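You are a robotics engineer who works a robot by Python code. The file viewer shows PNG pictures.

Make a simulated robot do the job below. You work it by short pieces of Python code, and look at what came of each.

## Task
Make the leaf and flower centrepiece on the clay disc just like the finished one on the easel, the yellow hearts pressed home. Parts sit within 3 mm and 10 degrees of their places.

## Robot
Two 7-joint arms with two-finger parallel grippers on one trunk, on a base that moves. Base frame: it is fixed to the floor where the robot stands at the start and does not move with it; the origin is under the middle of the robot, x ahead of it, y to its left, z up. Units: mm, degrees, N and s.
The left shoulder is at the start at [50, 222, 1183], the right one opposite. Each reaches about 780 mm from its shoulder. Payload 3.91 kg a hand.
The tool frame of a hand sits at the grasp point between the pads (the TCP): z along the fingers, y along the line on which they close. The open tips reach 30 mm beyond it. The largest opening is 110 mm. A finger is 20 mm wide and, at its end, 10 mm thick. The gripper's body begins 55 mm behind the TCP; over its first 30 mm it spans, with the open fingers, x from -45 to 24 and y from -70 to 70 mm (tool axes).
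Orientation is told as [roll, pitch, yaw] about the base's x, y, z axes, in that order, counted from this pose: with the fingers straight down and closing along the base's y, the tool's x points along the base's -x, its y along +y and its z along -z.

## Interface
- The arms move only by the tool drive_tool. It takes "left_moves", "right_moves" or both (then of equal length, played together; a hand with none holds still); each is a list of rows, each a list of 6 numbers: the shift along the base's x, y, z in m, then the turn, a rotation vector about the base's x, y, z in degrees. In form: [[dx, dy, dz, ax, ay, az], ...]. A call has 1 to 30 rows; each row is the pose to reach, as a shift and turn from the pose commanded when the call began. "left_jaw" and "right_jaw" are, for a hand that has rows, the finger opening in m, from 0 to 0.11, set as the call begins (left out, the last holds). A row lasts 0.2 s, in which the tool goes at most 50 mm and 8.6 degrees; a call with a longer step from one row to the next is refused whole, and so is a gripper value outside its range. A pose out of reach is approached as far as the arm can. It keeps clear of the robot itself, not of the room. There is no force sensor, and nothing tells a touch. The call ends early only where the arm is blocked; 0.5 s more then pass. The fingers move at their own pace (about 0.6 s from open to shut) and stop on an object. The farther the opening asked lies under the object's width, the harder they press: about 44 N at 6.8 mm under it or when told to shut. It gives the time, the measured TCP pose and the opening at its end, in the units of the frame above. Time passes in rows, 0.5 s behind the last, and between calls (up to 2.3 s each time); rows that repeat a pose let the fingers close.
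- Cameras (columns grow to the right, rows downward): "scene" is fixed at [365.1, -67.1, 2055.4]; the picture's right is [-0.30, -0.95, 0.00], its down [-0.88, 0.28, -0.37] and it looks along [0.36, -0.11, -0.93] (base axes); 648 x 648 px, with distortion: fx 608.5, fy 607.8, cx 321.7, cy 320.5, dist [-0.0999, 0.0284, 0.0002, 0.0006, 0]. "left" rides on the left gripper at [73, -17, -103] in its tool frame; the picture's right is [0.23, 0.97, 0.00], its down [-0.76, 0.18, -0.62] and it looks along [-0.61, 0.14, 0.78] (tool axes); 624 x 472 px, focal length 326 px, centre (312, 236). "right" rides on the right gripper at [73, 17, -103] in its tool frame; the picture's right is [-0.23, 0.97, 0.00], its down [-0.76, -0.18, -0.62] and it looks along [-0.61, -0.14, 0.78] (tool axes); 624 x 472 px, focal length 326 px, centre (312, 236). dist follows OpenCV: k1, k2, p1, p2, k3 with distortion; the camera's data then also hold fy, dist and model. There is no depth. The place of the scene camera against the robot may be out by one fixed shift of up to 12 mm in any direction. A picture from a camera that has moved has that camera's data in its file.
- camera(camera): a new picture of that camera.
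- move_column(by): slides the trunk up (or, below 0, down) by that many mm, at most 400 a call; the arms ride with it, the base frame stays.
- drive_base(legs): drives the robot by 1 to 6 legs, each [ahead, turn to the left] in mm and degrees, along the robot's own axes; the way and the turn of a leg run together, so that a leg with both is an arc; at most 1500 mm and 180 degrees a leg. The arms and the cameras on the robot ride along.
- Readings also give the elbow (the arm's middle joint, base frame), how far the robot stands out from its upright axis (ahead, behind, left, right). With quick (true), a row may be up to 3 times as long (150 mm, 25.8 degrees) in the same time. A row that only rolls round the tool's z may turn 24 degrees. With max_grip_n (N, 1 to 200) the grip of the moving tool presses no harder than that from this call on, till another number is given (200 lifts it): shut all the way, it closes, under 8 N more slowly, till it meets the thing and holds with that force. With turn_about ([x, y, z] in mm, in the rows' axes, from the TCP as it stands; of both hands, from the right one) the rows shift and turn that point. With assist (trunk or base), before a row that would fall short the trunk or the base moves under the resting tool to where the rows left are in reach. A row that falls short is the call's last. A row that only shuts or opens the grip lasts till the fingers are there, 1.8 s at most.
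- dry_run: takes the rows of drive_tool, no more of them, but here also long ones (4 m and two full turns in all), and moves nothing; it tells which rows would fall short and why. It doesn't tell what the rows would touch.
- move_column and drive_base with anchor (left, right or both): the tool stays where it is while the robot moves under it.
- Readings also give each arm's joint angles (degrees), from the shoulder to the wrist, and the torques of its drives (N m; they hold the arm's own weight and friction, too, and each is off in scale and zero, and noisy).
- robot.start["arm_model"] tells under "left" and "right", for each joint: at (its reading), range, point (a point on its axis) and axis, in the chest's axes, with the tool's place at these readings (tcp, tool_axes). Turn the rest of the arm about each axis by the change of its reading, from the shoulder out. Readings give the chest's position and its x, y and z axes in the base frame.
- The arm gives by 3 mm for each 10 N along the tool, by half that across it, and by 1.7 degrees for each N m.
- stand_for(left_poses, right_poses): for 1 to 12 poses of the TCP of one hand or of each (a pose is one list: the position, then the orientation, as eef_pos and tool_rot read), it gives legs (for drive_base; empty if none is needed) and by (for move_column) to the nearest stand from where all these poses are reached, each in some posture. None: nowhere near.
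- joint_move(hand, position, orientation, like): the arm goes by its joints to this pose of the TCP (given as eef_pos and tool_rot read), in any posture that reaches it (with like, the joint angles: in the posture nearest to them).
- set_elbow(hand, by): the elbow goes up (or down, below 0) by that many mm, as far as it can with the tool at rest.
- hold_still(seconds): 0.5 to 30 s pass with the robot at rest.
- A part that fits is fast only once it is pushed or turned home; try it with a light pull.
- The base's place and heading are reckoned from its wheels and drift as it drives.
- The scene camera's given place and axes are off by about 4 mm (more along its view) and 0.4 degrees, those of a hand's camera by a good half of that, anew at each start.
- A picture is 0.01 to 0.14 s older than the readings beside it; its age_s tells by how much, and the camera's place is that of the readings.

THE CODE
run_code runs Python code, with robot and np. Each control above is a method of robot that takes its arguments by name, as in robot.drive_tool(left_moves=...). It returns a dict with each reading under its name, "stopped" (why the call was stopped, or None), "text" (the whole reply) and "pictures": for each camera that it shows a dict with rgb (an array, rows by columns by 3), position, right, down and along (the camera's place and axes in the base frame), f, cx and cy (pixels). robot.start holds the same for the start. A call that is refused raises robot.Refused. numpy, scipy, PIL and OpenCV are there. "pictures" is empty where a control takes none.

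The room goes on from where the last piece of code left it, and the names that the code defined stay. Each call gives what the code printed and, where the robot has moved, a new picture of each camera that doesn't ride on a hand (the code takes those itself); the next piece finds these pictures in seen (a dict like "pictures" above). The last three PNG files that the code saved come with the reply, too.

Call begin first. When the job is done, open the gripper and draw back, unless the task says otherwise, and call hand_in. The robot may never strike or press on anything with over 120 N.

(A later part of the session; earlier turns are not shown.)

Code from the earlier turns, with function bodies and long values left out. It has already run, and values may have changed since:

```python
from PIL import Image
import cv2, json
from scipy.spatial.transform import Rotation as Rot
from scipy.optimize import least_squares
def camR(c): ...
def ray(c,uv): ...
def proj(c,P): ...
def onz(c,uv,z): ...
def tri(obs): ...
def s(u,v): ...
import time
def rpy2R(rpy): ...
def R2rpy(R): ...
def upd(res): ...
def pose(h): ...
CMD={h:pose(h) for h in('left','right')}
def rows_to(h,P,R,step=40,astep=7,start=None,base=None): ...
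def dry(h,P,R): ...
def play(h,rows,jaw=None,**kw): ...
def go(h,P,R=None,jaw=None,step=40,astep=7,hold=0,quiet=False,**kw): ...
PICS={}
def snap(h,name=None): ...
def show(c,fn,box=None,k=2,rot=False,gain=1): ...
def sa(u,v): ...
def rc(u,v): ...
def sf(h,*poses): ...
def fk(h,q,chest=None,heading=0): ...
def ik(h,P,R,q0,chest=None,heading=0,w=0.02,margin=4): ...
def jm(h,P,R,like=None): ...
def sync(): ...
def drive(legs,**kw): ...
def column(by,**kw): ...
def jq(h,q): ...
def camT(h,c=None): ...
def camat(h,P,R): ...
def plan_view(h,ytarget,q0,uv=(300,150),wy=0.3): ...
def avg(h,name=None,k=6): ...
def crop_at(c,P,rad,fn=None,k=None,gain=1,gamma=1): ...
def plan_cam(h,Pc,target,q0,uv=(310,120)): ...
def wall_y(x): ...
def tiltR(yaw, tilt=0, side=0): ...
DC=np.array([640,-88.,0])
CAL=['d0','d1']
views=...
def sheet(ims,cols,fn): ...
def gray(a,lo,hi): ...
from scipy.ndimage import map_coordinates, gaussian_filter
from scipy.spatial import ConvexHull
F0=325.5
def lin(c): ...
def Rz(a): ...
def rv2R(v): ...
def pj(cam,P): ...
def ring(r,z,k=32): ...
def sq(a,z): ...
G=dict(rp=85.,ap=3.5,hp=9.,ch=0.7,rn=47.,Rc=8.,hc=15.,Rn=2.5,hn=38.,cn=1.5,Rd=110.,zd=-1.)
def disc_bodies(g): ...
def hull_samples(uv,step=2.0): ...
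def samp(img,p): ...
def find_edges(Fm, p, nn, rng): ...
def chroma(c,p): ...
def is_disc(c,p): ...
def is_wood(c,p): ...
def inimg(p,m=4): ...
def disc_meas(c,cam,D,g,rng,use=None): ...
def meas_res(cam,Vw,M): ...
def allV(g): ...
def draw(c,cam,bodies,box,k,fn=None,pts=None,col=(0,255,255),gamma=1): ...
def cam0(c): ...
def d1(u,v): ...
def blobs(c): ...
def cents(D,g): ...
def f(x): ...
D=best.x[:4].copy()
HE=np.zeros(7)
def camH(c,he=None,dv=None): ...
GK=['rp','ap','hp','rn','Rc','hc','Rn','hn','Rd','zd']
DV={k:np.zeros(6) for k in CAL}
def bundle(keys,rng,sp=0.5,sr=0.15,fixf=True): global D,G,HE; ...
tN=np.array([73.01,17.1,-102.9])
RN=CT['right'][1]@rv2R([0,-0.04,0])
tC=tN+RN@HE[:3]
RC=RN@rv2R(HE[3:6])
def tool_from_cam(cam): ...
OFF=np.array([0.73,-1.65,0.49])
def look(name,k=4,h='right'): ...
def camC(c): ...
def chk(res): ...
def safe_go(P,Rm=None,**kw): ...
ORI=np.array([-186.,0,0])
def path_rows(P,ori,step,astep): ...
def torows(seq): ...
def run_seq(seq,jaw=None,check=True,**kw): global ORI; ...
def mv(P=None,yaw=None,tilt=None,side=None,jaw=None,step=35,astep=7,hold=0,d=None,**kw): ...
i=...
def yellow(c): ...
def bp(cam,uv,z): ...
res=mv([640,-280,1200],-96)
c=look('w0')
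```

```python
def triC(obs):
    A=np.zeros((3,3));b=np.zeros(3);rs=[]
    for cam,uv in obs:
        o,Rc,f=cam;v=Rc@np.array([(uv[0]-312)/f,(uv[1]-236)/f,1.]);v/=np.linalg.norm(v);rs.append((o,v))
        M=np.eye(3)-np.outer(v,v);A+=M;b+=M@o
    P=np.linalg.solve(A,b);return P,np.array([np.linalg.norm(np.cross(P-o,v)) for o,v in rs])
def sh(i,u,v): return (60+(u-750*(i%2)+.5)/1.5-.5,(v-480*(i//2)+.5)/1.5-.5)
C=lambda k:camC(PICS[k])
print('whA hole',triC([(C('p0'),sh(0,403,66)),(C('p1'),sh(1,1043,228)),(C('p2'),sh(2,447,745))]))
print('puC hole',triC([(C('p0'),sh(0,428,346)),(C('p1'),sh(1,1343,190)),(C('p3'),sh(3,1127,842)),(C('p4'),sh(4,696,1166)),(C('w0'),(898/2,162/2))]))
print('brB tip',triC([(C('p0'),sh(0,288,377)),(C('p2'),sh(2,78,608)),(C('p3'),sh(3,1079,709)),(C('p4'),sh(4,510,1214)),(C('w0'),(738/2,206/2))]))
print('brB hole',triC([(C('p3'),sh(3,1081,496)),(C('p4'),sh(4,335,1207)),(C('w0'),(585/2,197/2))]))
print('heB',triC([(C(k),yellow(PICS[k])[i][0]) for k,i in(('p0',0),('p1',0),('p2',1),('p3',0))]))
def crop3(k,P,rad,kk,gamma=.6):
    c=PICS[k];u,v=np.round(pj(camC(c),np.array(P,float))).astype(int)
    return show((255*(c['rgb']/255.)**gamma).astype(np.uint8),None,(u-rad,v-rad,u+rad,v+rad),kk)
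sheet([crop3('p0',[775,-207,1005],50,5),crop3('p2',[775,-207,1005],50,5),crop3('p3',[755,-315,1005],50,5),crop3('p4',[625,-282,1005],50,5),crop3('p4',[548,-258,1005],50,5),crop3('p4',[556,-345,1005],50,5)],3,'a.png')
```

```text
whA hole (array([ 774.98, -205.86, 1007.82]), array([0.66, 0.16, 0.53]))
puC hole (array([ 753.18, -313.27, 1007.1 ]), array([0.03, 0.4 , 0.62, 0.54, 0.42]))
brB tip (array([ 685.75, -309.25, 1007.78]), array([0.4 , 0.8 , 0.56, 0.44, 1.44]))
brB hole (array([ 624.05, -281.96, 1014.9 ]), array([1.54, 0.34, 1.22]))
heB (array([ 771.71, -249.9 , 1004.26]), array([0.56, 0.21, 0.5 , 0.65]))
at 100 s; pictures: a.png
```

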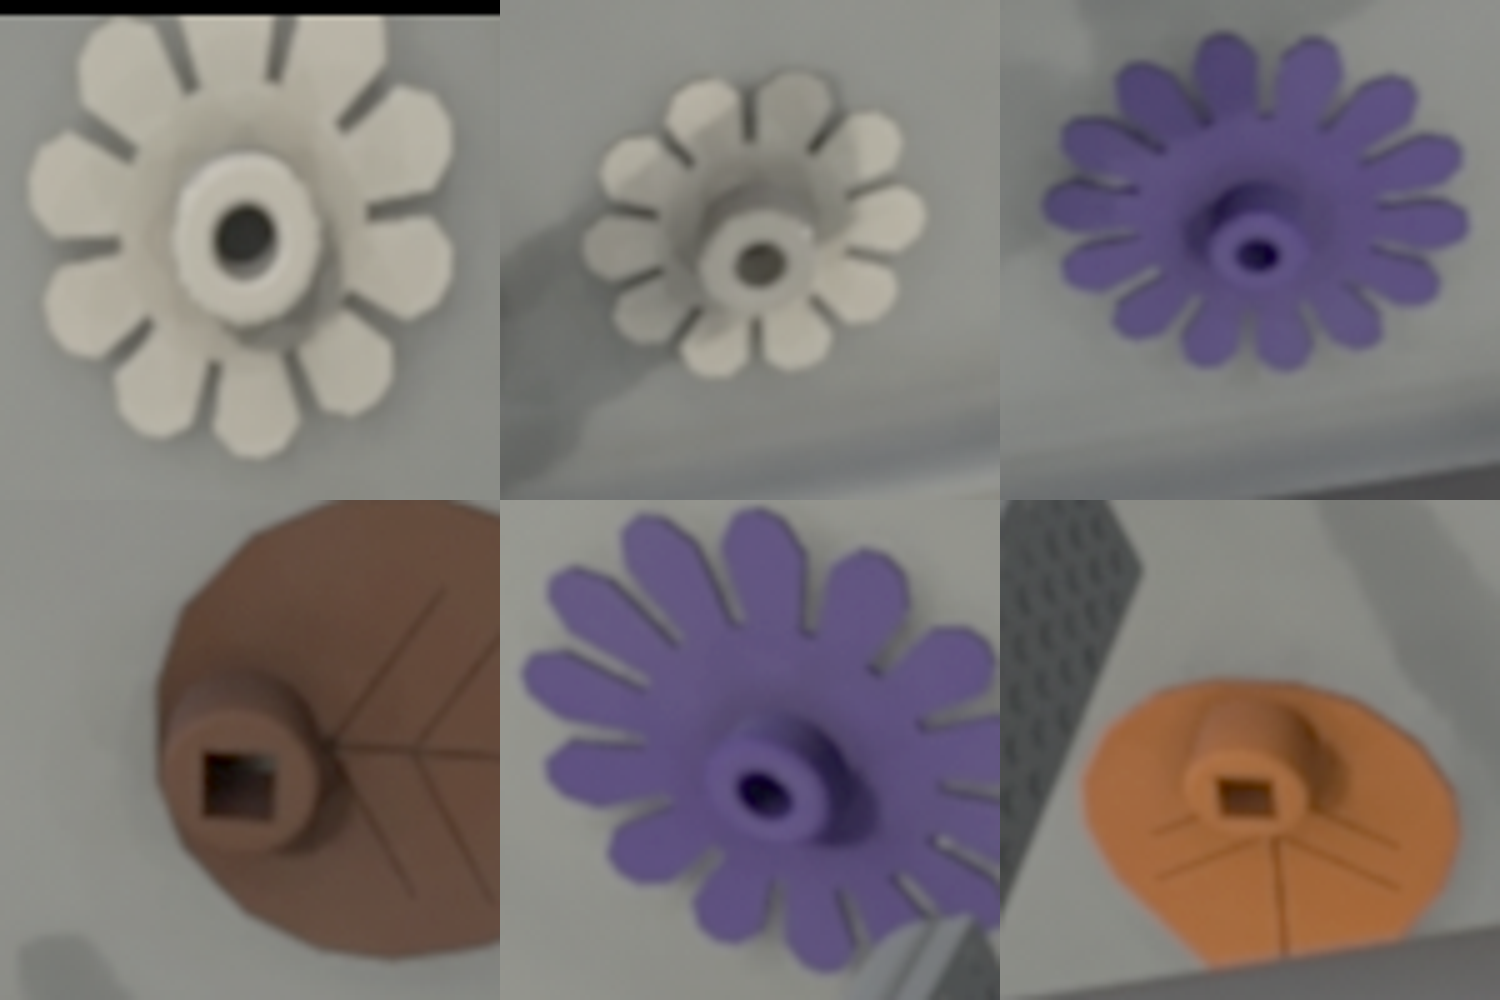

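```python
def rect(c,cam,ctr,half,res=0.15,Rp=None,gamma=.65,grid=None):
    # view from above: picture right = plane x, up = plane y
    Rp=np.eye(3) if Rp is None else Rp
    g=np.arange(-half,half+1e-6,res);X,Y=np.meshgrid(g,-g)
    P=np.array(ctr,float)+X[...,None]*Rp[:,0]+Y[...,None]*Rp[:,1];uv=pj(cam,P).astype(np.float32)
    a=(255*(c['rgb']/255.)**gamma).astype(np.uint8)
    im=cv2.remap(a,uv[...,0],uv[...,1],cv2.INTER_CUBIC)
    if grid:
        for v in np.arange(-(half//grid)*grid,half+.01,grid):
            i=int(round((v+half)/res));col=(0,255,255) if abs(v)<1e-6 else (255,255,255)
            if i<len(g): im[i,::4]=col;im[::4,i]=col
    return Image.fromarray(im)
sheet([rect(PICS[k],C(k),np.r_[np.array([624.05,-281.96,0])+Rz(-23.8)@[25,0,0]]+[0,0,998.5],50,.2,Rz(-23.8),grid=10) for k in('p3','p4','w0')]+
      [rect(PICS[k],C(k),[624.05,-281.96,1011.5],15,.06,Rz(-23.8),grid=5) for k in('p3','p4','w0')],3,'a.png')
sheet([rect(PICS[k],C(k),[753.18,-313.27,998.5],35,.14,grid=10) for k in('p0','p3','w0')]+
      [rect(PICS[k],C(k),[774.98,-205.86,998.5],25,.1,grid=10) for k in('p0','p1','p2')]+
      [rect(PICS[k],C(k),[774.98,-205.86,1007.8],10,.04,grid=5) for k in('p0','p1','p2')],3,'b.png')
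```

```text
at 100 s; pictures: a.png, b.png
```

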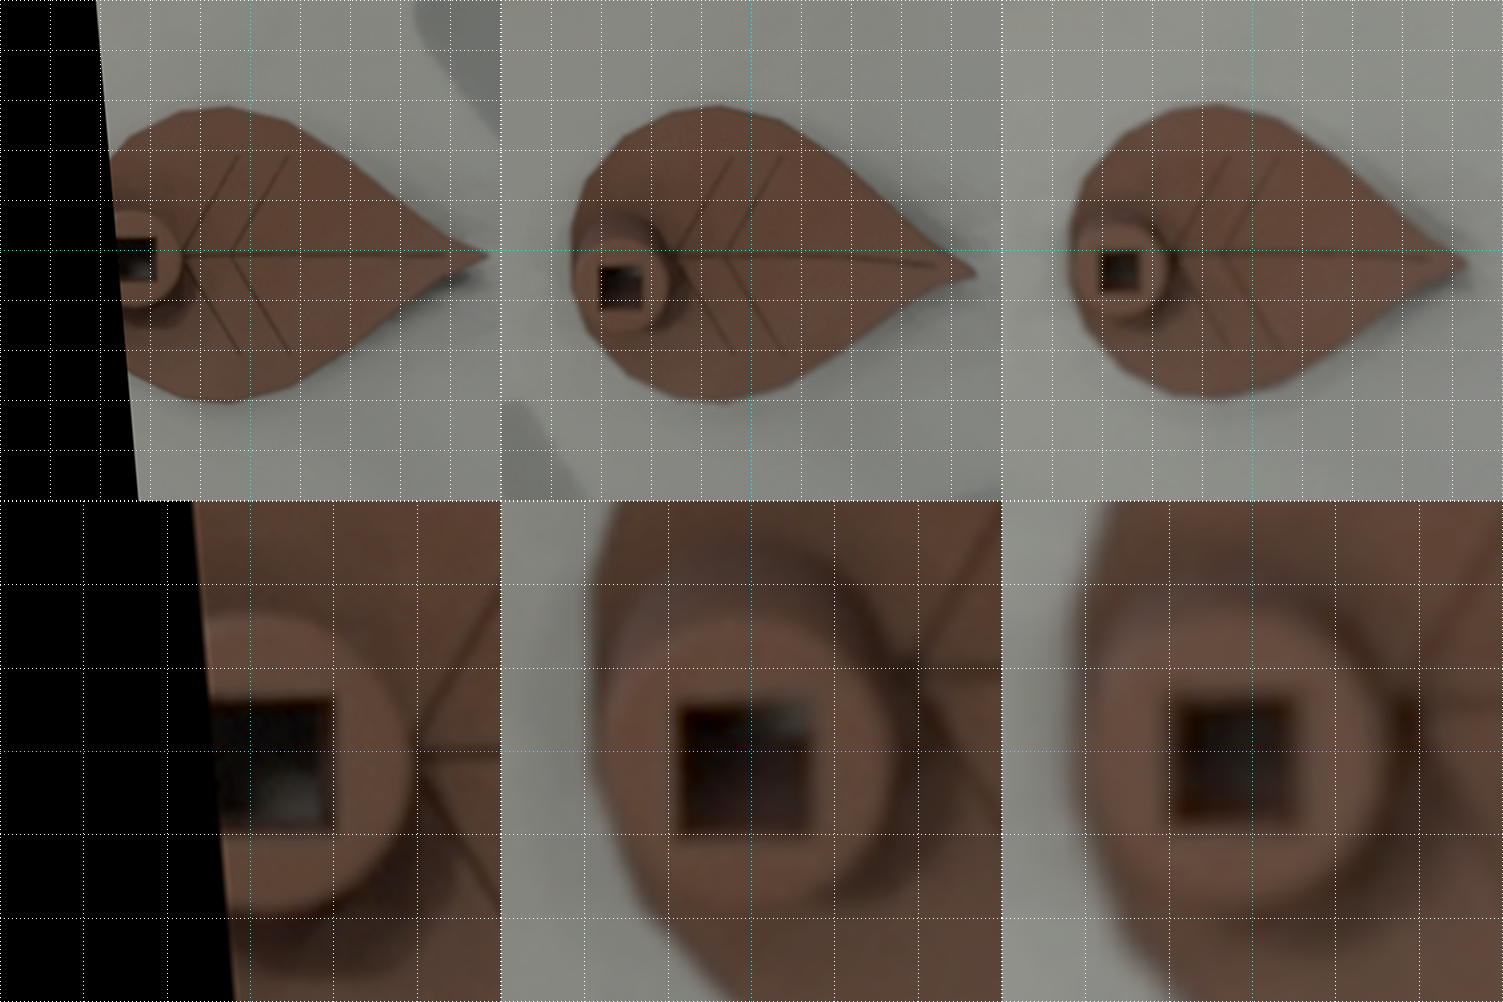

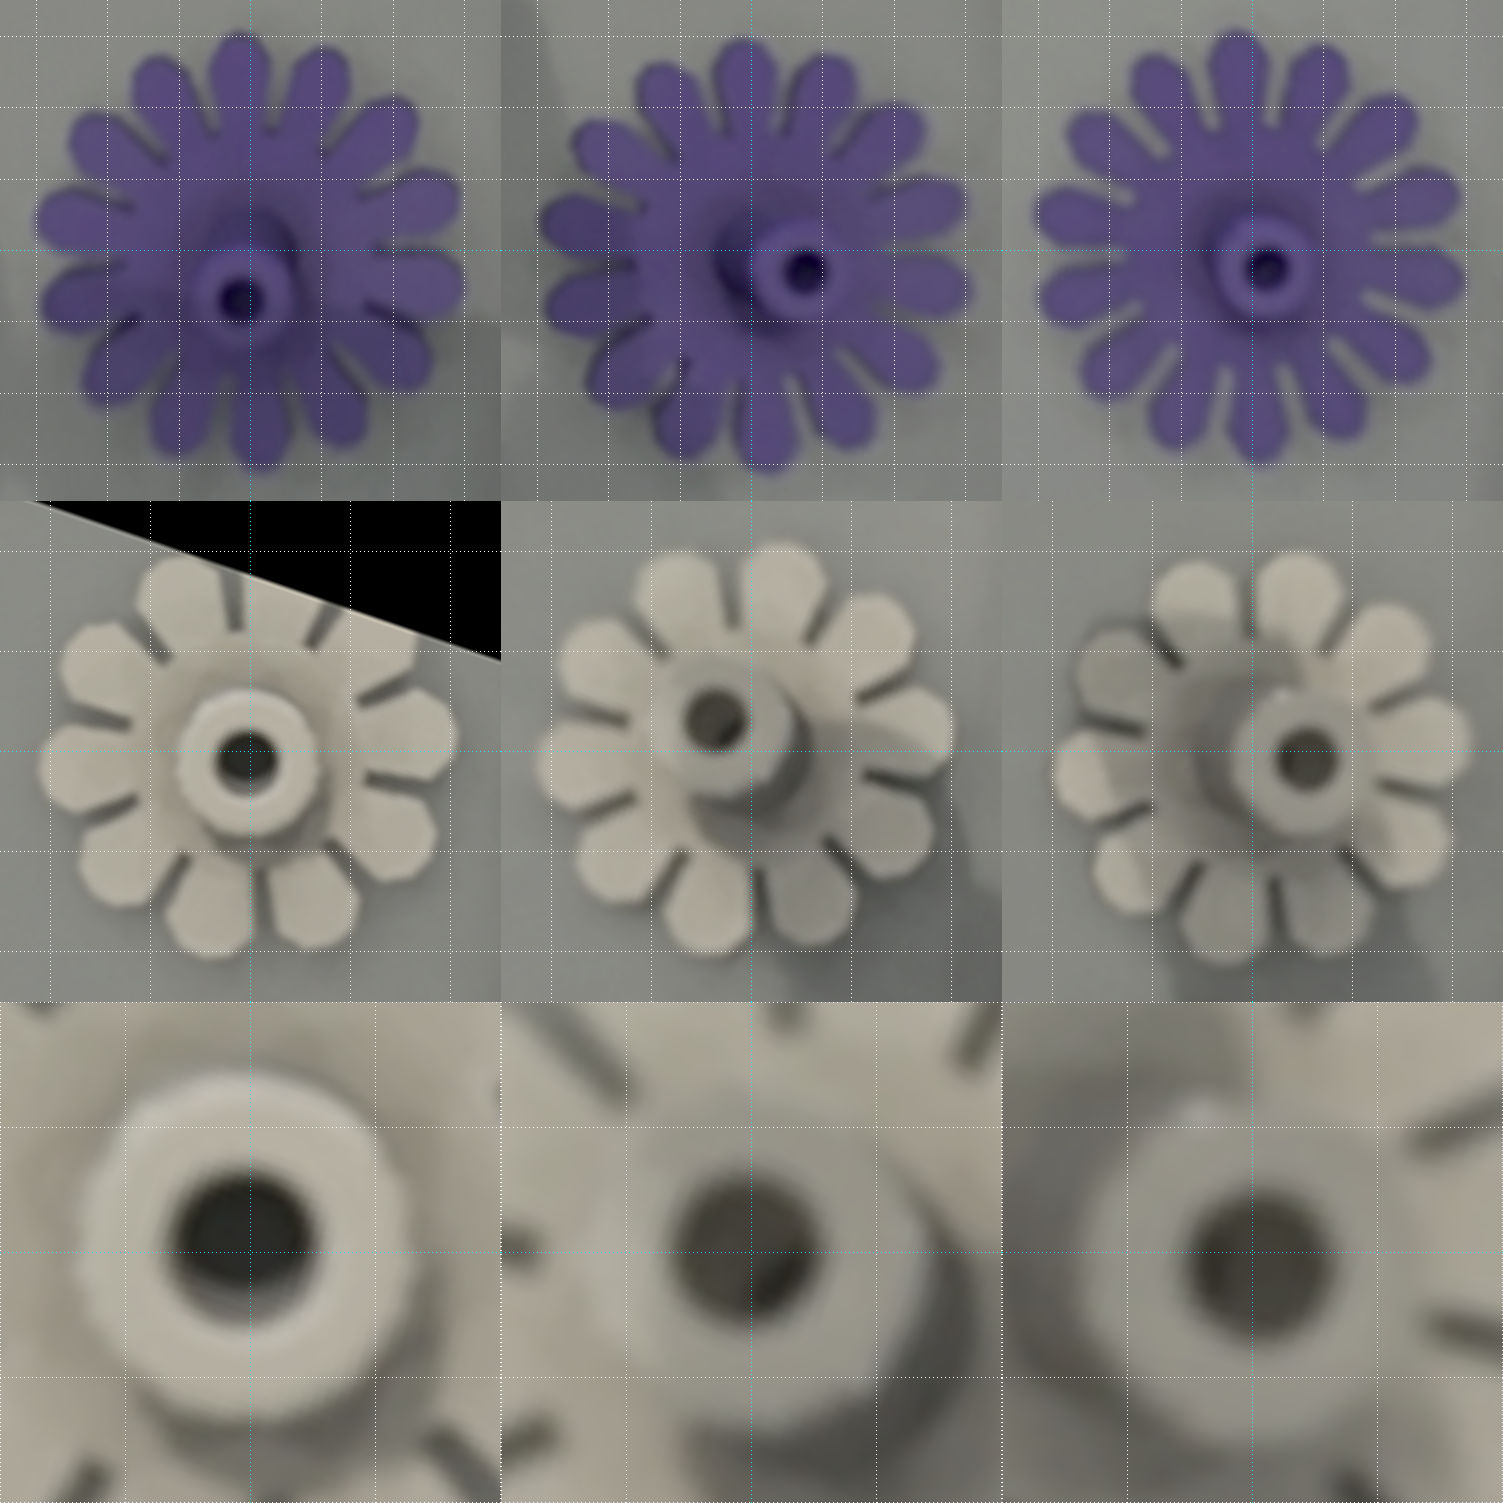

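```python
ZT=997.4
SH={'leaf':dict(o=np.array([(-10.6,4.6,0),(-7.8,15,0),(0.2,24,0),(9.6,28.6,0),(19.2,29.8,0),(31.2,27.2,.5),(42.8,19.4,2),(53.2,10.5,4),(62,3.5,6.5),(68.3,0,9)],float),th=1.3,hh=14.,hr=4.1,Rh=9.),
    'big':dict(o=np.array([(19,3.3,0),(24.5,4.3,0),(27.5,3.7,0),(29.7,2.0,0),(30.6,0,0)],float),N=14,th=1.3,hh=10.,hr=3.15,Rh=7.),
    'small':dict(o=np.array([(14,3.6,0),(17,4.5,0),(19.6,3.3,0),(20.8,1.5,0),(21,0,0)],float),N=10,th=1.3,hh=10.,hr=3.15,Rh=7.),
    'heart':dict(o=np.array([(7.5,0,0),(7.5,0,9),(6.7,0,11.8),(4.6,0,13.9),(2,0,14.9)],float),th=0,hh=15.,hr=0,Rh=7.5)}
KIND={'or':'leaf','br':'leaf','rd':'leaf','pu':'big','wh':'small','pk':'small','he':'heart'}
def part_V(kind,S):
    o=S['o']
    if kind=='heart': return np.vstack([ring(r,z,32) for r,_,z in o]),None
    lo=o*[1,-1,1];o2=o.copy();o2[-1,1]=0;lo[-1,1]=0
    half=np.vstack([lo,o2[-2::-1]]);m=len(half)
    if kind=='leaf': V=half;E=[(i,(i+1)%m) for i in range(m)]
    else:
        V=np.vstack([half@Rz(360*k/S['N']).T for k in range(S['N'])]);E=[(k*m+i,k*m+i+1) for k in range(S['N']) for i in range(m-1)]
    Hh=sq(S['hr'],S['hh']) if kind=='leaf' else ring(S['hr'],S['hh'],24)
    return np.vstack([V,V+[0,0,S['th']],Hh]),(np.array(E),len(V),len(Hh))
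def colcls(col,v):
    v=v+1.;a=np.log(v[...,0]/v[...,1]);b=np.log(v[...,1]/v[...,2])
    return {'or':(a>0.5)&(b>0.4),'br':(a>0.3)&(b>0.1)&(b<0.6)&(v[...,0]<125),'rd':(a>0.7)&(b<0.35),'pu':(b<-0.4)&(a>0.08),'pk':(a>0.45)&(b<-0.1),
            'wh':(abs(a)<0.09)&(b>0.04)&(b<0.24)&(v[...,1]>70),'he':(a>0.1)&(a<0.55)&(b>0.85)}[col]
def edge_rgb(img,p,nn,rng):
    ts=np.arange(-rng-1,rng+1.01,0.25);tg=np.c_[-nn[:,1],nn[:,0]]
    pr=sum(samp(img,p[:,None,:]+ts[None,:,None]*nn[:,None,:]+e*tg[:,None,:]) for e in(-.5,.5))/2
    return ts,pr
def peak(ts,pf):
    gr=np.zeros_like(pf);gr[:,3:-3]=pf[:,:-6]-pf[:,6:];gr=gaussian_filter(gr,(0,1.5))
    k=np.argmax(gr[:,4:-4],1)+4;r=np.arange(len(pf));a,b,c_=gr[r,k-1],gr[r,k],gr[r,k+1];den=a-2*b+c_
    ok=(b>=a)&(b>=c_)&(den<0);return ts[k]+np.where(ok,0.125*(a-c_)/np.where(ok,den,1),0),b,ok
CDIR={'or':(1,-.4,-.6),'br':(1,-1.15,0),'rd':(1,-1.15,0),'pu':(0,-1,.8),'pk':(.6,-1,.4),'wh':(.33,.33,.33),'he':(.45,.45,-1.1)}
def PRt(x): return np.array(x[:3],float),rv2R([x[3],x[4],0])@Rz(x[5])
def part_meas(c,cam,col,x,rng,S=None,hole=True):
    kind=KIND[col];S=S or SH[kind];V,info=part_V(kind,S);t0,Rp=PRt(x);Vw=V@Rp.T+t0;uv=pj(cam,Vw)
    img=c.setdefault('fl',c['rgb'].astype(float));out=[]
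    if kind=='heart':
        i,j,t,nn,_=hull_samples(uv,1.2);sets=[(i,j,t,nn,0)]
    else:
        E,nv,nh=info;sets=[]
        d=Vw[E[:,1]]-Vw[E[:,0]];nw=np.cross(d,Rp[:,2]);top=((cam[0]-Vw[E[:,0]])*nw).sum(1)<0
        E1=E+nv*top[:,None];E2=2*nv+np.c_[np.arange(nh),(np.arange(nh)+1)%nh]
        for tag,EE in((0,E1),(1,E2)):
            if tag==1 and not hole: continue
            I=[];J=[];Tt=[];N=[]
            for a,b in EE:
                dd=uv[b]-uv[a];L=np.linalg.norm(dd);k=max(1,int(L/(2.5 if tag==0 else 1.2)))
                tt=(np.arange(k)+.5)/k
                if tag==1 and kind=='leaf': tt=.18+.64*tt
                I+=[a]*k;J+=[b]*k;Tt+=list(tt);N+=[np.array([-dd[1],dd[0]])/L]*k
            sets.append((np.array(I),np.array(J),np.array(Tt),np.array(N),tag))
    for i,j,t,nn,tag in sets:
        p=uv[i]*(1-t[:,None])+uv[j]*t[:,None];keep=inimg(p,rng+3)
        if kind!='heart' and tag==0:
            hub=pj(cam,np.vstack([ring(S['Rh']+.7,0,16),ring(S['Rh']+.7,S['hh'],16)])@Rp.T+t0);hub=hub[ConvexHull(hub).vertices].astype(np.float32)
            keep&=np.array([cv2.pointPolygonTest(hub,(float(a),float(b)),False)<0 for a,b in p])
        i,j,t,nn,p=i[keep],j[keep],t[keep],nn[keep],p[keep]
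        if not len(p):continue
        ts,pr=edge_rgb(img,p,nn,rng)
        if tag==0:
            if col=='wh':
                ins=pr[:,:3].mean(1);ou=pr[:,-3:].mean(1);w=ins-ou;w/=np.linalg.norm(w,axis=1,keepdims=True)+1e-6;pf=(pr*w[:,None]).sum(2)
            else: pf=pr@np.array(CDIR[col])
            o,st,ok=peak(ts,pf);m=p+o[:,None]*nn;vi=samp(img,m-2.2*nn);vo=samp(img,m+2*nn)
            fing=(vo[:,2]>vo[:,0]*1.02)&~colcls('pu',vo)
            ok&=colcls(col,vi)&(st>3)&~fing
            if col!='wh': ok&=~colcls(col,vo)
            else: ok&=st>10
        else:
            pf=-pr.mean(2);o,st,ok=peak(ts,pf);m=p+o[:,None]*nn;ok&=colcls(col,samp(img,m+2.2*nn))&(st>3)
        out.append(np.c_[i,j,t,nn,m,np.full(len(t),tag)][ok])
    return np.vstack(out) if out else np.zeros((0,8))
def rob(r,s=0.5): return np.sign(r)*np.sqrt(np.log1p((r/s)**2))*s
def fit_part(c,cam,col,x0,sig=(30,30,.4,.2,.2,30),rngs=(6,3,1.5,1.2),xp=None,hole=True):
    kind=KIND[col];V,_=part_V(kind,SH[kind]);x=np.array(x0,float);xp=x.copy() if xp is None else np.array(xp,float);sig=np.array(sig,float)
    if kind=='heart': sig[5]=.01
    for rng in rngs:
        M=part_meas(c,cam,col,x,rng,hole=hole and rng<=3);w=np.where(M[:,7]==1,1.5,1.)/0.8
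        def f(x):
            t0,Rp=PRt(x);return np.r_[rob(meas_res(cam,V@Rp.T+t0,M),max(.5,rng/4))*w,(x-xp)/sig]
        s=least_squares(f,x,max_nfev=15);x=s.x
    t0,Rp=PRt(x);r=meas_res(cam,V@Rp.T+t0,M)
    return x,dict(M=M,n=(int((M[:,7]==0).sum()),int((M[:,7]==1).sum())),mad=float(np.median(abs(r))) if len(r) else 9,sd=np.sqrt(np.diag(np.linalg.inv(s.jac.T@s.jac))))
def init_part(c,cam,col,xy,z=ZT,yaw=None,rad=8):
    # coarse search by colour mask
    kind=KIND[col];S=SH[kind];img=c.setdefault('fl',c['rgb'].astype(float))
    m=colcls(col,img).astype(float)
    if col=='wh':
        u,v=pj(cam,np.r_[xy[:2],z]).astype(int);sub=img[max(0,v-70):v+70,max(0,u-70):u+70,1];m=img[...,1]/np.median(sub)
        m=np.clip(m,0.8,1.4)
    m=gaussian_filter(m,1.)
    V,info=part_V(kind,S)
    if kind=='heart':
        ys=yellow(c);P=min((bp(cam,uv,z+7) for uv,_ in ys),key=lambda P:np.linalg.norm(P[:2]-xy[:2]));return np.r_[P[:2],z,0,0,0]
    E=info[0];a,b=V[E[:,0]],V[E[:,1]];mid=(a+b)/2+[0,0,.7];nw=np.cross(b-a,[0,0,1]);nw/=np.linalg.norm(nw,axis=1,keepdims=True)
    dd=1.5 if kind=='leaf' else 1.
    yaws=yaw+np.arange(-9,9.1,3) if kind=='leaf' else np.arange(0,360/S['N'],3)
    g=np.arange(-rad,rad+.1,1.);T_=np.array([(xy[0]+i,xy[1]+j,z) for i in g for j in g]);best=(-1e9,)
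    for yw in yaws:
        Pi=(mid-dd*nw)@Rz(yw).T;Po=(mid+dd*nw)@Rz(yw).T
        sc_=(samp(m,pj(cam,T_[:,None]+Pi[None]))-samp(m,pj(cam,T_[:,None]+Po[None]))).sum(1);k=np.argmax(sc_)
        if sc_[k]>best[0]:best=(sc_[k],np.r_[T_[k],0,0,yw])
    return best[1]
def draw_part(c,cam,col,x,M=None,rad=None,size=500,gamma=.65):
    kind=KIND[col];V,info=part_V(kind,SH[kind]);t0,Rp=PRt(x);uv=pj(cam,V@Rp.T+t0)
    ce=np.round((uv.min(0)+uv.max(0))/2).astype(int);rad=rad or int((uv.max(0)-uv.min(0)).max()/2+12);box=(ce[0]-rad,ce[1]-rad,ce[0]+rad,ce[1]+rad);k=size/(2*rad)
    im=np.array(draw(c,cam,[V@Rp.T+t0] if kind=='heart' else [V[2*info[1]:]@Rp.T+t0],box,k,pts=None if M is None else M[:,5:7],gamma=gamma))
    if kind!='heart':
        f=lambda p:tuple(int(v) for v in np.round(((p-box[:2]+.5)*k-.5)*16))
        for a,b in info[0]:cv2.line(im,f(uv[a+info[1]]),f(uv[b+info[1]]),(0,255,255),1,cv2.LINE_AA,4)
    return Image.fromarray(im)
OBS={'leaf':[('p3','br',(624,-282),-24),('p4','br',(624,-282),-24),('w0','br',(624,-282),-24),('w0','or',(481,-223),166),('w0','or',(556,-348),-113),('c2','br',(786,-33),82),('d0','or',(420,-85),-59)],
     'big':[('p0','pu',(753,-313),0),('p3','pu',(753,-313),0),('w0','pu',(753,-313),0),('w0','pu',(547,-260),0),('p4','pu',(547,-260),0),('p1','pu',(781,-138),0),('p1','pu',(753,-313),0),('d0','pu',(781,-138),0)],
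     'small':[('p0','wh',(775,-206),0),('p1','wh',(775,-206),0),('p2','wh',(775,-206),0),('w0','wh',(622,-402),0)],
     'heart':[(k,'he',(772,-250),0) for k in('p0','p1','p2','p3')]}
def CAMK(k): return camH(PICS[k],HE,DV[k]) if k in DV else camC(PICS[k])
XS={};ims=[]
for kind,ob in OBS.items():
    for i,(k,col,xy,yw) in enumerate(ob):
        x=init_part(PICS[k],CAMK(k),col,np.array(xy,float),yaw=yw);x,inf=fit_part(PICS[k],CAMK(k),col,x,rngs=(3,1.5));XS[kind,i]=x
        print(kind,k,x,inf['n'],'%.2f'%inf['mad']);ims.append(draw_part(PICS[k],CAMK(k),col,x,inf['M'],size=300))
sheet(ims,5,'a.png')
```

```text
leaf p3 [ 624.56 -283.23  996.76    0.1     0.32  -23.56] (127, 44) 0.18
leaf p4 [ 623.01 -283.11  996.59    0.23    0.08  -23.12] (123, 45) 0.21
leaf w0 [ 622.72 -282.15  996.97    0.1    -0.    -23.43] (86, 30) 0.24
leaf w0 [ 480.37 -223.31  997.05    0.08   -0.12  165.45] (91, 32) 0.26
leaf w0 [ 554.01 -347.14  997.21    0.07   -0.05 -112.96] (62, 22) 0.21
leaf c2 [784.78 -34.3  996.66  -0.27   0.16  81.25] (93, 34) 0.39
leaf d0 [421.04 -86.19 997.14   0.12  -0.04 -58.03] (75, 29) 0.28
big p0 [ 753.09 -313.64  997.3     0.02    0.     16.02] (40, 24) 0.13
big p3 [ 754.13 -314.11  997.26   -0.02   -0.     15.9 ] (48, 24) 0.13
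big w0 [ 752.74 -312.94  997.37   -0.     -0.03   16.01] (56, 24) 0.11
big w0 [ 547.01 -261.17  997.32    0.01   -0.01   10.1 ] (78, 24) 0.11
big p4 [ 547.53 -262.26  997.57    0.02    0.09   10.39] (96, 24) 0.18
big p1 [ 781.22 -138.84  997.49    0.     -0.01   11.15] (101, 24) 0.19
big p1 [ 752.79 -313.43  997.6    -0.04    0.08   16.1 ] (42, 24) 0.10
big d0 [ 782.21 -137.61  997.65   -0.05   -0.1    11.32] (95, 24) 0.21
small p0 [ 774.72 -205.83  997.37   -0.09   -0.05    5.54] (103, 24) 0.18
small p1 [ 774.33 -205.44  997.05    0.01    0.04    5.45] (99, 24) 0.22
small p2 [ 775.93 -206.51  997.12   -0.04   -0.06    5.47] (89, 24) 0.22
small w0 [ 620.73 -401.78  997.27    0.01   -0.01    9.69] (80, 24) 0.36
heart p0 [ 771.93 -249.62  997.42   -0.01    0.      0.  ] (69, 0) 0.17
heart p1 [ 771.7  -249.5   997.35   -0.      0.02   -0.  ] (58, 0) 0.18
heart p2 [ 773.01 -250.37  997.29    0.     -0.03   -0.  ] (72, 0) 0.20
heart p3 [ 772.72 -250.14  997.28   -0.01   -0.01    0.  ] (67, 0) 0.25
at 100 s; pictures: a.png
```

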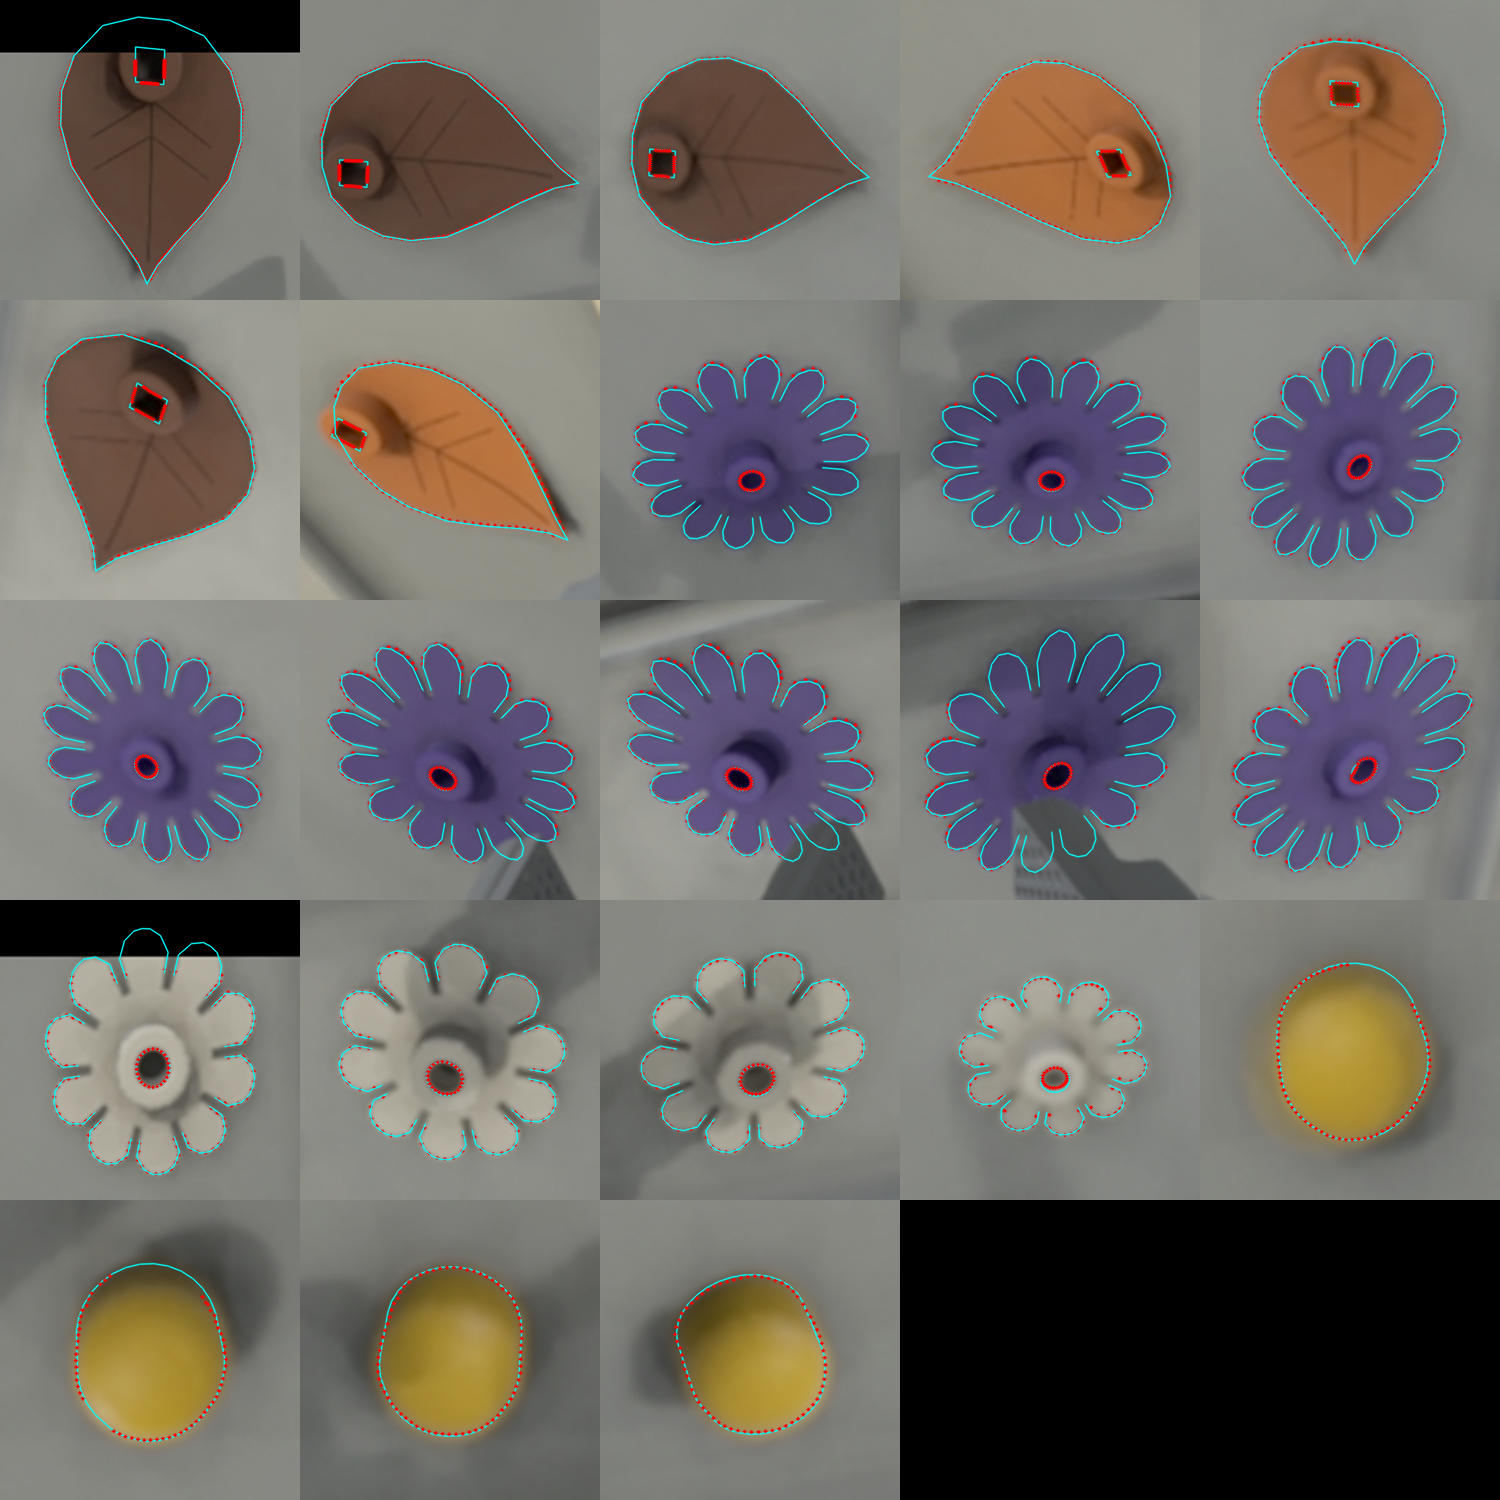

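```python
def camE(c,dv=None):
    cam=camH(c);p,Rt=tool_from_cam(cam);pc,Rcm=c['cmd'];pc=pc+c['off']
    p=0.25*p+0.75*pc;rv=Rot.from_matrix(Rcm@Rt.T).as_rotvec(degrees=True);Rt=rv2R(0.2*rv)@Rt
    if dv is not None: p=p+dv[:3];Rt=rv2R(dv[3:])@Rt
    return (p+Rt@tC,Rt@RC,F0)
VK=['p0','p1','p2','p3','p4','w0']
items=[];objs={}
for kind,ob in OBS.items():
    for i,(k,col,xy,yw) in enumerate(ob):
        objs.setdefault((col,xy),XS[kind,i][[0,1,5]].copy());items.append((k,col,(col,xy)))
OK_=list(objs)
def packS():
    return np.concatenate([np.r_[SH[k]['o'].ravel(),SH[k]['th'],SH[k]['hh'],SH[k]['hr']] for k in SH])
def unpackS(v):
    out={};i=0
    for k in SH:
        m=SH[k]['o'].size;o=v[i:i+m].reshape(-1,3).copy();out[k]=dict(SH[k],o=o,th=v[i+m],hh=v[i+m+1],hr=v[i+m+2]);i+=m+3
    return out
s0=packS()
sg=np.concatenate([np.r_[np.where((np.arange(SH[k]['o'].size)%3==2)&(SH[k]['o'].ravel()==0),0.02 if k!='leaf' else 0.05,0.7),.3,1.5,.4] for k in SH])
x=np.r_[s0,ZT,np.concatenate([objs[k] for k in OK_]),np.zeros(6*len(VK))];ns=len(s0)
def unp(x):
    S=unpackS(x[:ns]);z=x[ns];ob={k:x[ns+1+3*i:ns+4+3*i] for i,k in enumerate(OK_)};b=ns+1+3*len(OK_)
    dv={k:x[b+6*i:b+6*i+6] for i,k in enumerate(VK)};cams={k:camE(PICS[k],dv[k]) for k in VK};cams.update({k:CAMK(k) for k in('c2','d0')})
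    return S,z,ob,dv,cams
for rng in(3,2,1.5):
    S,z,ob,dv,cams=unp(x)
    MM=[part_meas(PICS[k],cams[k],col,[ob[o][0],ob[o][1],z,0,0,ob[o][2]],rng,S[KIND[col]]) for k,col,o in items]
    def f(x):
        S,z,ob,dv,cams=unp(x);VV={k:part_V(k,S[k])[0] for k in S};out=[(x[:ns]-s0)/sg]
        for (k,col,o),M in zip(items,MM): out.append(rob(meas_res(cams[k],VV[KIND[col]]@Rz(ob[o][2]).T+[ob[o][0],ob[o][1],z],M))/0.6)
        for k in VK: out+=[dv[k][:3]/.4,dv[k][3:]/.08]
        out.append(np.array([ob[o][2] for o in OK_ if o[0]=='he']))
        return np.concatenate(out)
    sol=least_squares(f,x,max_nfev=8,x_scale='jac');x=sol.x
S,z,ob,dv,cams=unp(x);print('ZT',z)
for k in S:print(k,S[k])
print(dv);print(ob)
```

```text
ZT 996.6784198112455
leaf {'o': array([[-10.74,   5.27,   0.  ],
       [ -7.82,  14.78,   0.  ],
       [  0.21,  23.85,   0.01],
       [  9.79,  28.67,   0.01],
       [ 19.52,  29.74,   0.01],
       [ 31.5 ,  26.79,   0.17],
       [ 43.06,  19.24,   1.09],
       [ 53.37,  10.28,   3.25],
       [ 61.4 ,   3.63,   6.04],
       [ 68.58,   0.  ,   9.36]]), 'th': np.float64(1.0534629614330842), 'hh': np.float64(13.667787464757962), 'hr': np.float64(4.089622460961398), 'Rh': 9.0}
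big {'o': array([[19.05,  3.06, -0.  ],
       [24.95,  4.25, -0.  ],
       [27.04,  4.16, -0.  ],
       [29.94,  2.28, -0.  ],
       [30.66, -0.  , -0.  ]]), 'N': 14, 'th': np.float64(1.0330135337577488), 'hh': np.float64(9.504039479875319), 'hr': np.float64(3.05265221452579), 'Rh': 7.0}
small {'o': array([[14.03,  3.49,  0.  ],
       [17.65,  4.39,  0.  ],
       [19.63,  3.2 ,  0.  ],
       [20.81,  1.63,  0.  ],
       [20.83, -0.  ,  0.  ]]), 'N': 10, 'th': np.float64(0.910985086931637), 'hh': np.float64(8.940344104519601), 'hr': np.float64(3.099559411758503), 'Rh': 7.0}
heart {'o': array([[ 7.58, -0.  , -0.  ],
       [ 7.65,  0.  ,  8.49],
       [ 6.56, -0.  , 11.3 ],
       [ 4.38,  0.  , 13.7 ],
       [ 2.  ,  0.  , 14.9 ]]), 'th': np.float64(-4.032026382693039e-20), 'hh': np.float64(15.0), 'hr': np.float64(-5.234993179803637e-20), 'Rh': 7.5}
{'p0': array([ 0.77,  0.74,  0.2 , -0.05, -0.01,  0.03]), 'p1': array([ 1.38, -0.31, -0.28,  0.02, -0.07, -0.15]), 'p2': array([-0.62,  0.76,  0.07,  0.02,  0.02,  0.04]), 'p3': array([-0.74,  0.28, -0.25,  0.02, -0.1 ,  0.04]), 'p4': array([ 0.82,  0.65, -0.2 ,  0.01, -0.04, -0.05]), 'w0': array([ 0.73,  0.25,  0.18, -0.02, -0.06,  0.07])}
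{('br', (624, -282)): array([ 623.81, -282.63,  -23.54]), ('or', (481, -223)): array([ 481.18, -223.53,  165.55]), ('or', (556, -348)): array([ 554.6 , -347.87, -112.89]), ('br', (786, -33)): array([784.95, -34.04,  81.27]), ('or', (420, -85)): array([420.26, -86.36, -58.12]), ('pu', (753, -313)): array([ 753.95, -313.73,   15.89]), ('pu', (547, -260)): array([ 547.86, -261.68,    9.99]), ('pu', (781, -138)): array([ 782.73, -138.2 ,   11.16]), ('wh', (775, -206)): array([ 775.74, -205.37,    5.51]), ('wh', (622, -402)): array([ 621.44, -403.08,   10.05]), ('he', (772, -250)): array([ 772.86, -249.46,   -0.09])}
at 100 s; pictures: none, as the robot has not moved
```

```python
for i,(yaw,ti,si,z_,off) in enumerate(views):
    PICS['c%d'%i]['cmd']=(DC+np.array([0,0,z_])+off*rpy2R([0,0,yaw])[:,0],tiltR(yaw,ti,si))
PICS['d0']['cmd']=(np.array([640,-100,1150.]),tiltR(-96));PICS['d1']['cmd']=(np.array([640,-100,1105.]),tiltR(-96))
for k in S: SH[k]=S[k]
ZT=z;ALLV=CAL+VK
cams0={k:(camH(PICS[k],HE,DV[k]) if k in DV else cams[k]) for k in ALLV}
objs={k:v.copy() for k,v in ob.items()};objs[('he',(800,-88))]=np.array([801.5,-88.5,0]);OK_=list(objs)
items=[]
for o in OK_:
    col=o[0];V,_=part_V(KIND[col],SH[KIND[col]])
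    for k in ALLV:
        if o==('he',(772,-250)) and k in CAL: continue
        uv=pj(cams0[k],np.r_[objs[o][:2],ZT])
        if 20<uv[0]<600 and 5<uv[1]<290 and np.linalg.norm(cams0[k][0][:2]-objs[o][:2])<230:
            M=part_meas(PICS[k],cams0[k],col,[objs[o][0],objs[o][1],ZT,0,0,objs[o][2]],3)
            if len(M)>45: items.append((k,col,o))
print(len(items))
def nomtool(c):
    Rt=camR(c)@RN.T;return np.array(c['position'])-Rt@tN,Rt
NT={k:nomtool(PICS[k]) for k in ALLV}
s0=packS();ns=len(s0)
dv0=[]
for k in ALLV:
    p,Rt=tool_from_cam(cams0[k]);pc,Rcm=PICS[k]['cmd'];dv0.append(np.r_[p-pc,Rot.from_matrix(Rt@Rcm.T).as_rotvec(degrees=True)])
x=np.r_[s0,ZT,np.concatenate([objs[k] for k in OK_]),np.concatenate(dv0),D,[G[k] for k in GK],tC,HE[3:6],0,OFF]
def unp(x):
    S=unpackS(x[:ns]);z=x[ns];ob={k:x[ns+1+3*i:ns+4+3*i] for i,k in enumerate(OK_)};b=ns+1+3*len(OK_)
    dv={k:x[b+6*i:b+6*i+6] for i,k in enumerate(ALLV)};b+=6*len(ALLV)
    Dd=x[b:b+4];g=dict(G,**dict(zip(GK,x[b+4:])));b+=4+len(GK);t=x[b:b+3];r=x[b+3:b+6];df=x[b+6];off=x[b+7:b+10];Rc=RN@rv2R(r)
    tools={k:(PICS[k]['cmd'][0]+dv[k][:3],rv2R(dv[k][3:])@PICS[k]['cmd'][1]) for k in ALLV}
    cams={k:(p+Rt@t,Rt@Rc,325.5+df) for k,(p,Rt) in tools.items()}
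    return S,z,ob,dv,cams,tools,Dd,g,t,r,df,off
t0=time.time()
for rng in(2.5,1.5):
    S,z,ob,dv,cams,tools,Dd,g,t,r,df,off=unp(x)
    MM=[part_meas(PICS[k],cams[k],col,[ob[o][0],ob[o][1],z,0,0,ob[o][2]],rng,S[KIND[col]]) for k,col,o in items]
    MD={k:disc_meas(PICS[k],cams[k],Dd,g,rng) for k in ALLV if k in CAL}
    def f(x):
        S,z,ob,dv,cams,tools,Dd,g,t,r,df,off=unp(x);VV={k:part_V(k,S[k])[0] for k in S};out=[(x[:ns]-s0)/sg]
        for (k,col,o),M in zip(items,MM): out.append(rob(meas_res(cams[k],VV[KIND[col]]@Rz(ob[o][2]).T+[ob[o][0],ob[o][1],z],M))/1.0)
        Vw=allV(g)@Rz(Dd[3]).T+Dd[:3]
        for k,M in MD.items(): out.append(rob(meas_res(cams[k],Vw,M))/1.2)
        for k in ALLV:
            dR=tools[k][1]@NT[k][1].T
            out+=[(dv[k][:3]-off)/.4,dv[k][3:]/.17,(tools[k][0]-NT[k][0])/.65,np.degrees([dR[2,1],dR[0,2],dR[1,0]])/.07]
        out+=[np.array([ob[o][2] for o in OK_ if o[0]=='he']),(t-tN)/2.5,r/.3,[df/1.5]]
        return np.concatenate(out)
    sol=least_squares(f,x,max_nfev=5,x_scale='jac');x=sol.x
S,z,ob,dv,cams,tools,Dd,g,t,r,df,off=unp(x);print(time.time()-t0,'ZT',z,'D',Dd,'t',t,'r',r,'df',df,'off',off);print({k:round(float(g[k]),2) for k in GK})
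print('sd',np.sqrt(np.diag(np.linalg.inv(sol.jac.T@sol.jac)))[-10:])
for k in ALLV:print(k,dv[k]-np.r_[off,0,0,0])
for k in S:print(k,S[k]['th'],S[k]['hh'],S[k]['hr'],S[k]['o'][-1])
```

```text
53
30.87670111656189 ZT 996.5914640985017 D [ 628.51  -93.28 1015.66   -5.05] t [  74.38   17.82 -104.75] r [ 0.07 -0.14 -0.04] df 0.22526661206102935 off [ 0.61 -1.6   0.15]
{'rp': 82.9, 'ap': 3.86, 'hp': 11.63, 'rn': 45.92, 'Rc': 8.77, 'hc': 16.71, 'Rn': 2.91, 'hn': 43.56, 'Rd': 107.29, 'zd': -0.82}
Traceback (most recent call last):
  File "code40", line 51, in <module>
    print('sd',np.sqrt(np.diag(np.linalg.inv(sol.jac.T@sol.jac)))[-10:])
                               ~~~~~~~~~~~~~^^^^^^^^^^^^^^^^^^^
numpy.linalg.LinAlgError: Singular matrix
at 100 s; pictures: none, as the robot has not moved
```

```python
for k in ALLV:print(k,dv[k]-np.r_[off,0,0,0])
for k in S:print(k,S[k]['th'],S[k]['hh'],S[k]['hr'],S[k]['o'][-1])
SH.update(S);ZT=float(z);D=Dd.copy();G=dict(g);tC=t.copy();RC=RN@rv2R(r);F0=325.5+df;OFF=off.copy();OBJ0=ob
def camE(c):
    p,Rt=nomtool(c);pc,Rcm=c['cmd'];pc=pc+c['off']
    p=0.25*p+0.75*pc;rv=Rot.from_matrix(Rcm@Rt.T).as_rotvec(degrees=True);Rt=rv2R(0.15*rv)@Rt
    return (p+Rt@tC,Rt@RC,F0)
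CAMT=(tC,RC,F0)   # camera in tool frame
res=mv([690,-200,1150],jaw=18,hold=3);print(res['right_grip_width'],chk(res))
c=look('f18',8)
def fing(w): return [np.array([[x,s*w/2,z] for x in(-10,10) for z in(0,30)],float) for s in(-1,1)]
draw(c,CAMT,fing(res['right_grip_width']),(220,110,400,290),6,'a.png',gamma=.6)
res=mv(jaw=0,hold=4);print(res['right_grip_width'])
c=look('f0',8);draw(c,CAMT,fing(res['right_grip_width']),(220,110,400,290),6,'b.png',gamma=.6)
```

```text
d0 [-0.45 -0.03 -0.96 -0.03  0.14 -0.08]
d1 [-0.47  0.14 -1.3  -0.15  0.18  0.06]
c0 [ 0.1   0.58 -0.04  0.16  0.09 -0.25]
c1 [-0.59 -0.24  0.12  0.17 -0.1  -0.11]
c2 [ 0.11 -0.14  0.43 -0.1  -0.07 -0.15]
c3 [-0.12  0.09 -0.73  0.02 -0.21 -0.  ]
c4 [-0.29  0.36  0.17  0.03 -0.04  0.28]
c5 [ 0.14  0.36  0.62  0.11 -0.14  0.23]
c6 [-0.07 -0.24  0.43 -0.02 -0.1  -0.06]
c7 [ 0.17  0.21 -0.28  0.1   0.13  0.04]
c8 [ 0.5  -0.67  0.37 -0.01  0.18  0.09]
c9 [ 0.02 -0.59  0.45  0.2  -0.    0.25]
c10 [ 0.69 -0.18 -0.41 -0.05 -0.02  0.2 ]
c11 [-0.03 -0.01  0.22  0.31  0.18 -0.11]
c12 [ 0.01  0.15  0.22  0.1   0.05 -0.23]
p0 [ 0.38 -0.61  0.16  0.16 -0.02 -0.05]
p1 [ 0.29 -0.47  0.07  0.18 -0.13  0.02]
p2 [-0.09  0.45  0.04  0.14 -0.01  0.03]
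p3 [-0.86  0.49  0.15  0.1  -0.15 -0.08]
p4 [ 0.14  0.33  0.23 -0.12 -0.01 -0.32]
w0 [ 0.39  0.02  0.04 -0.15 -0.05 -0.05]
leaf 0.8844484715450927 13.452195696566983 4.07295469316212 [68.8   0.    9.19]
big 0.708363569082645 9.209919583322499 3.0755461254556 [30.77 -0.   -0.  ]
small 1.047065942839884 8.944356862275269 3.1006688188107323 [20.71  0.    0.  ]
heart -3.5319180742156206e-12 14.999999999981316 1.1723143533280602e-11 [ 2.  -0.  14.9]
18.0 elbow [428.4, -287.2, 1425.1] wall 186 q [-9.6, 131.1, -9.0, 94.3, -48.5, 71.1, -61.8]
0.0
at 103 s; pictures: scene, a.png, b.png
```

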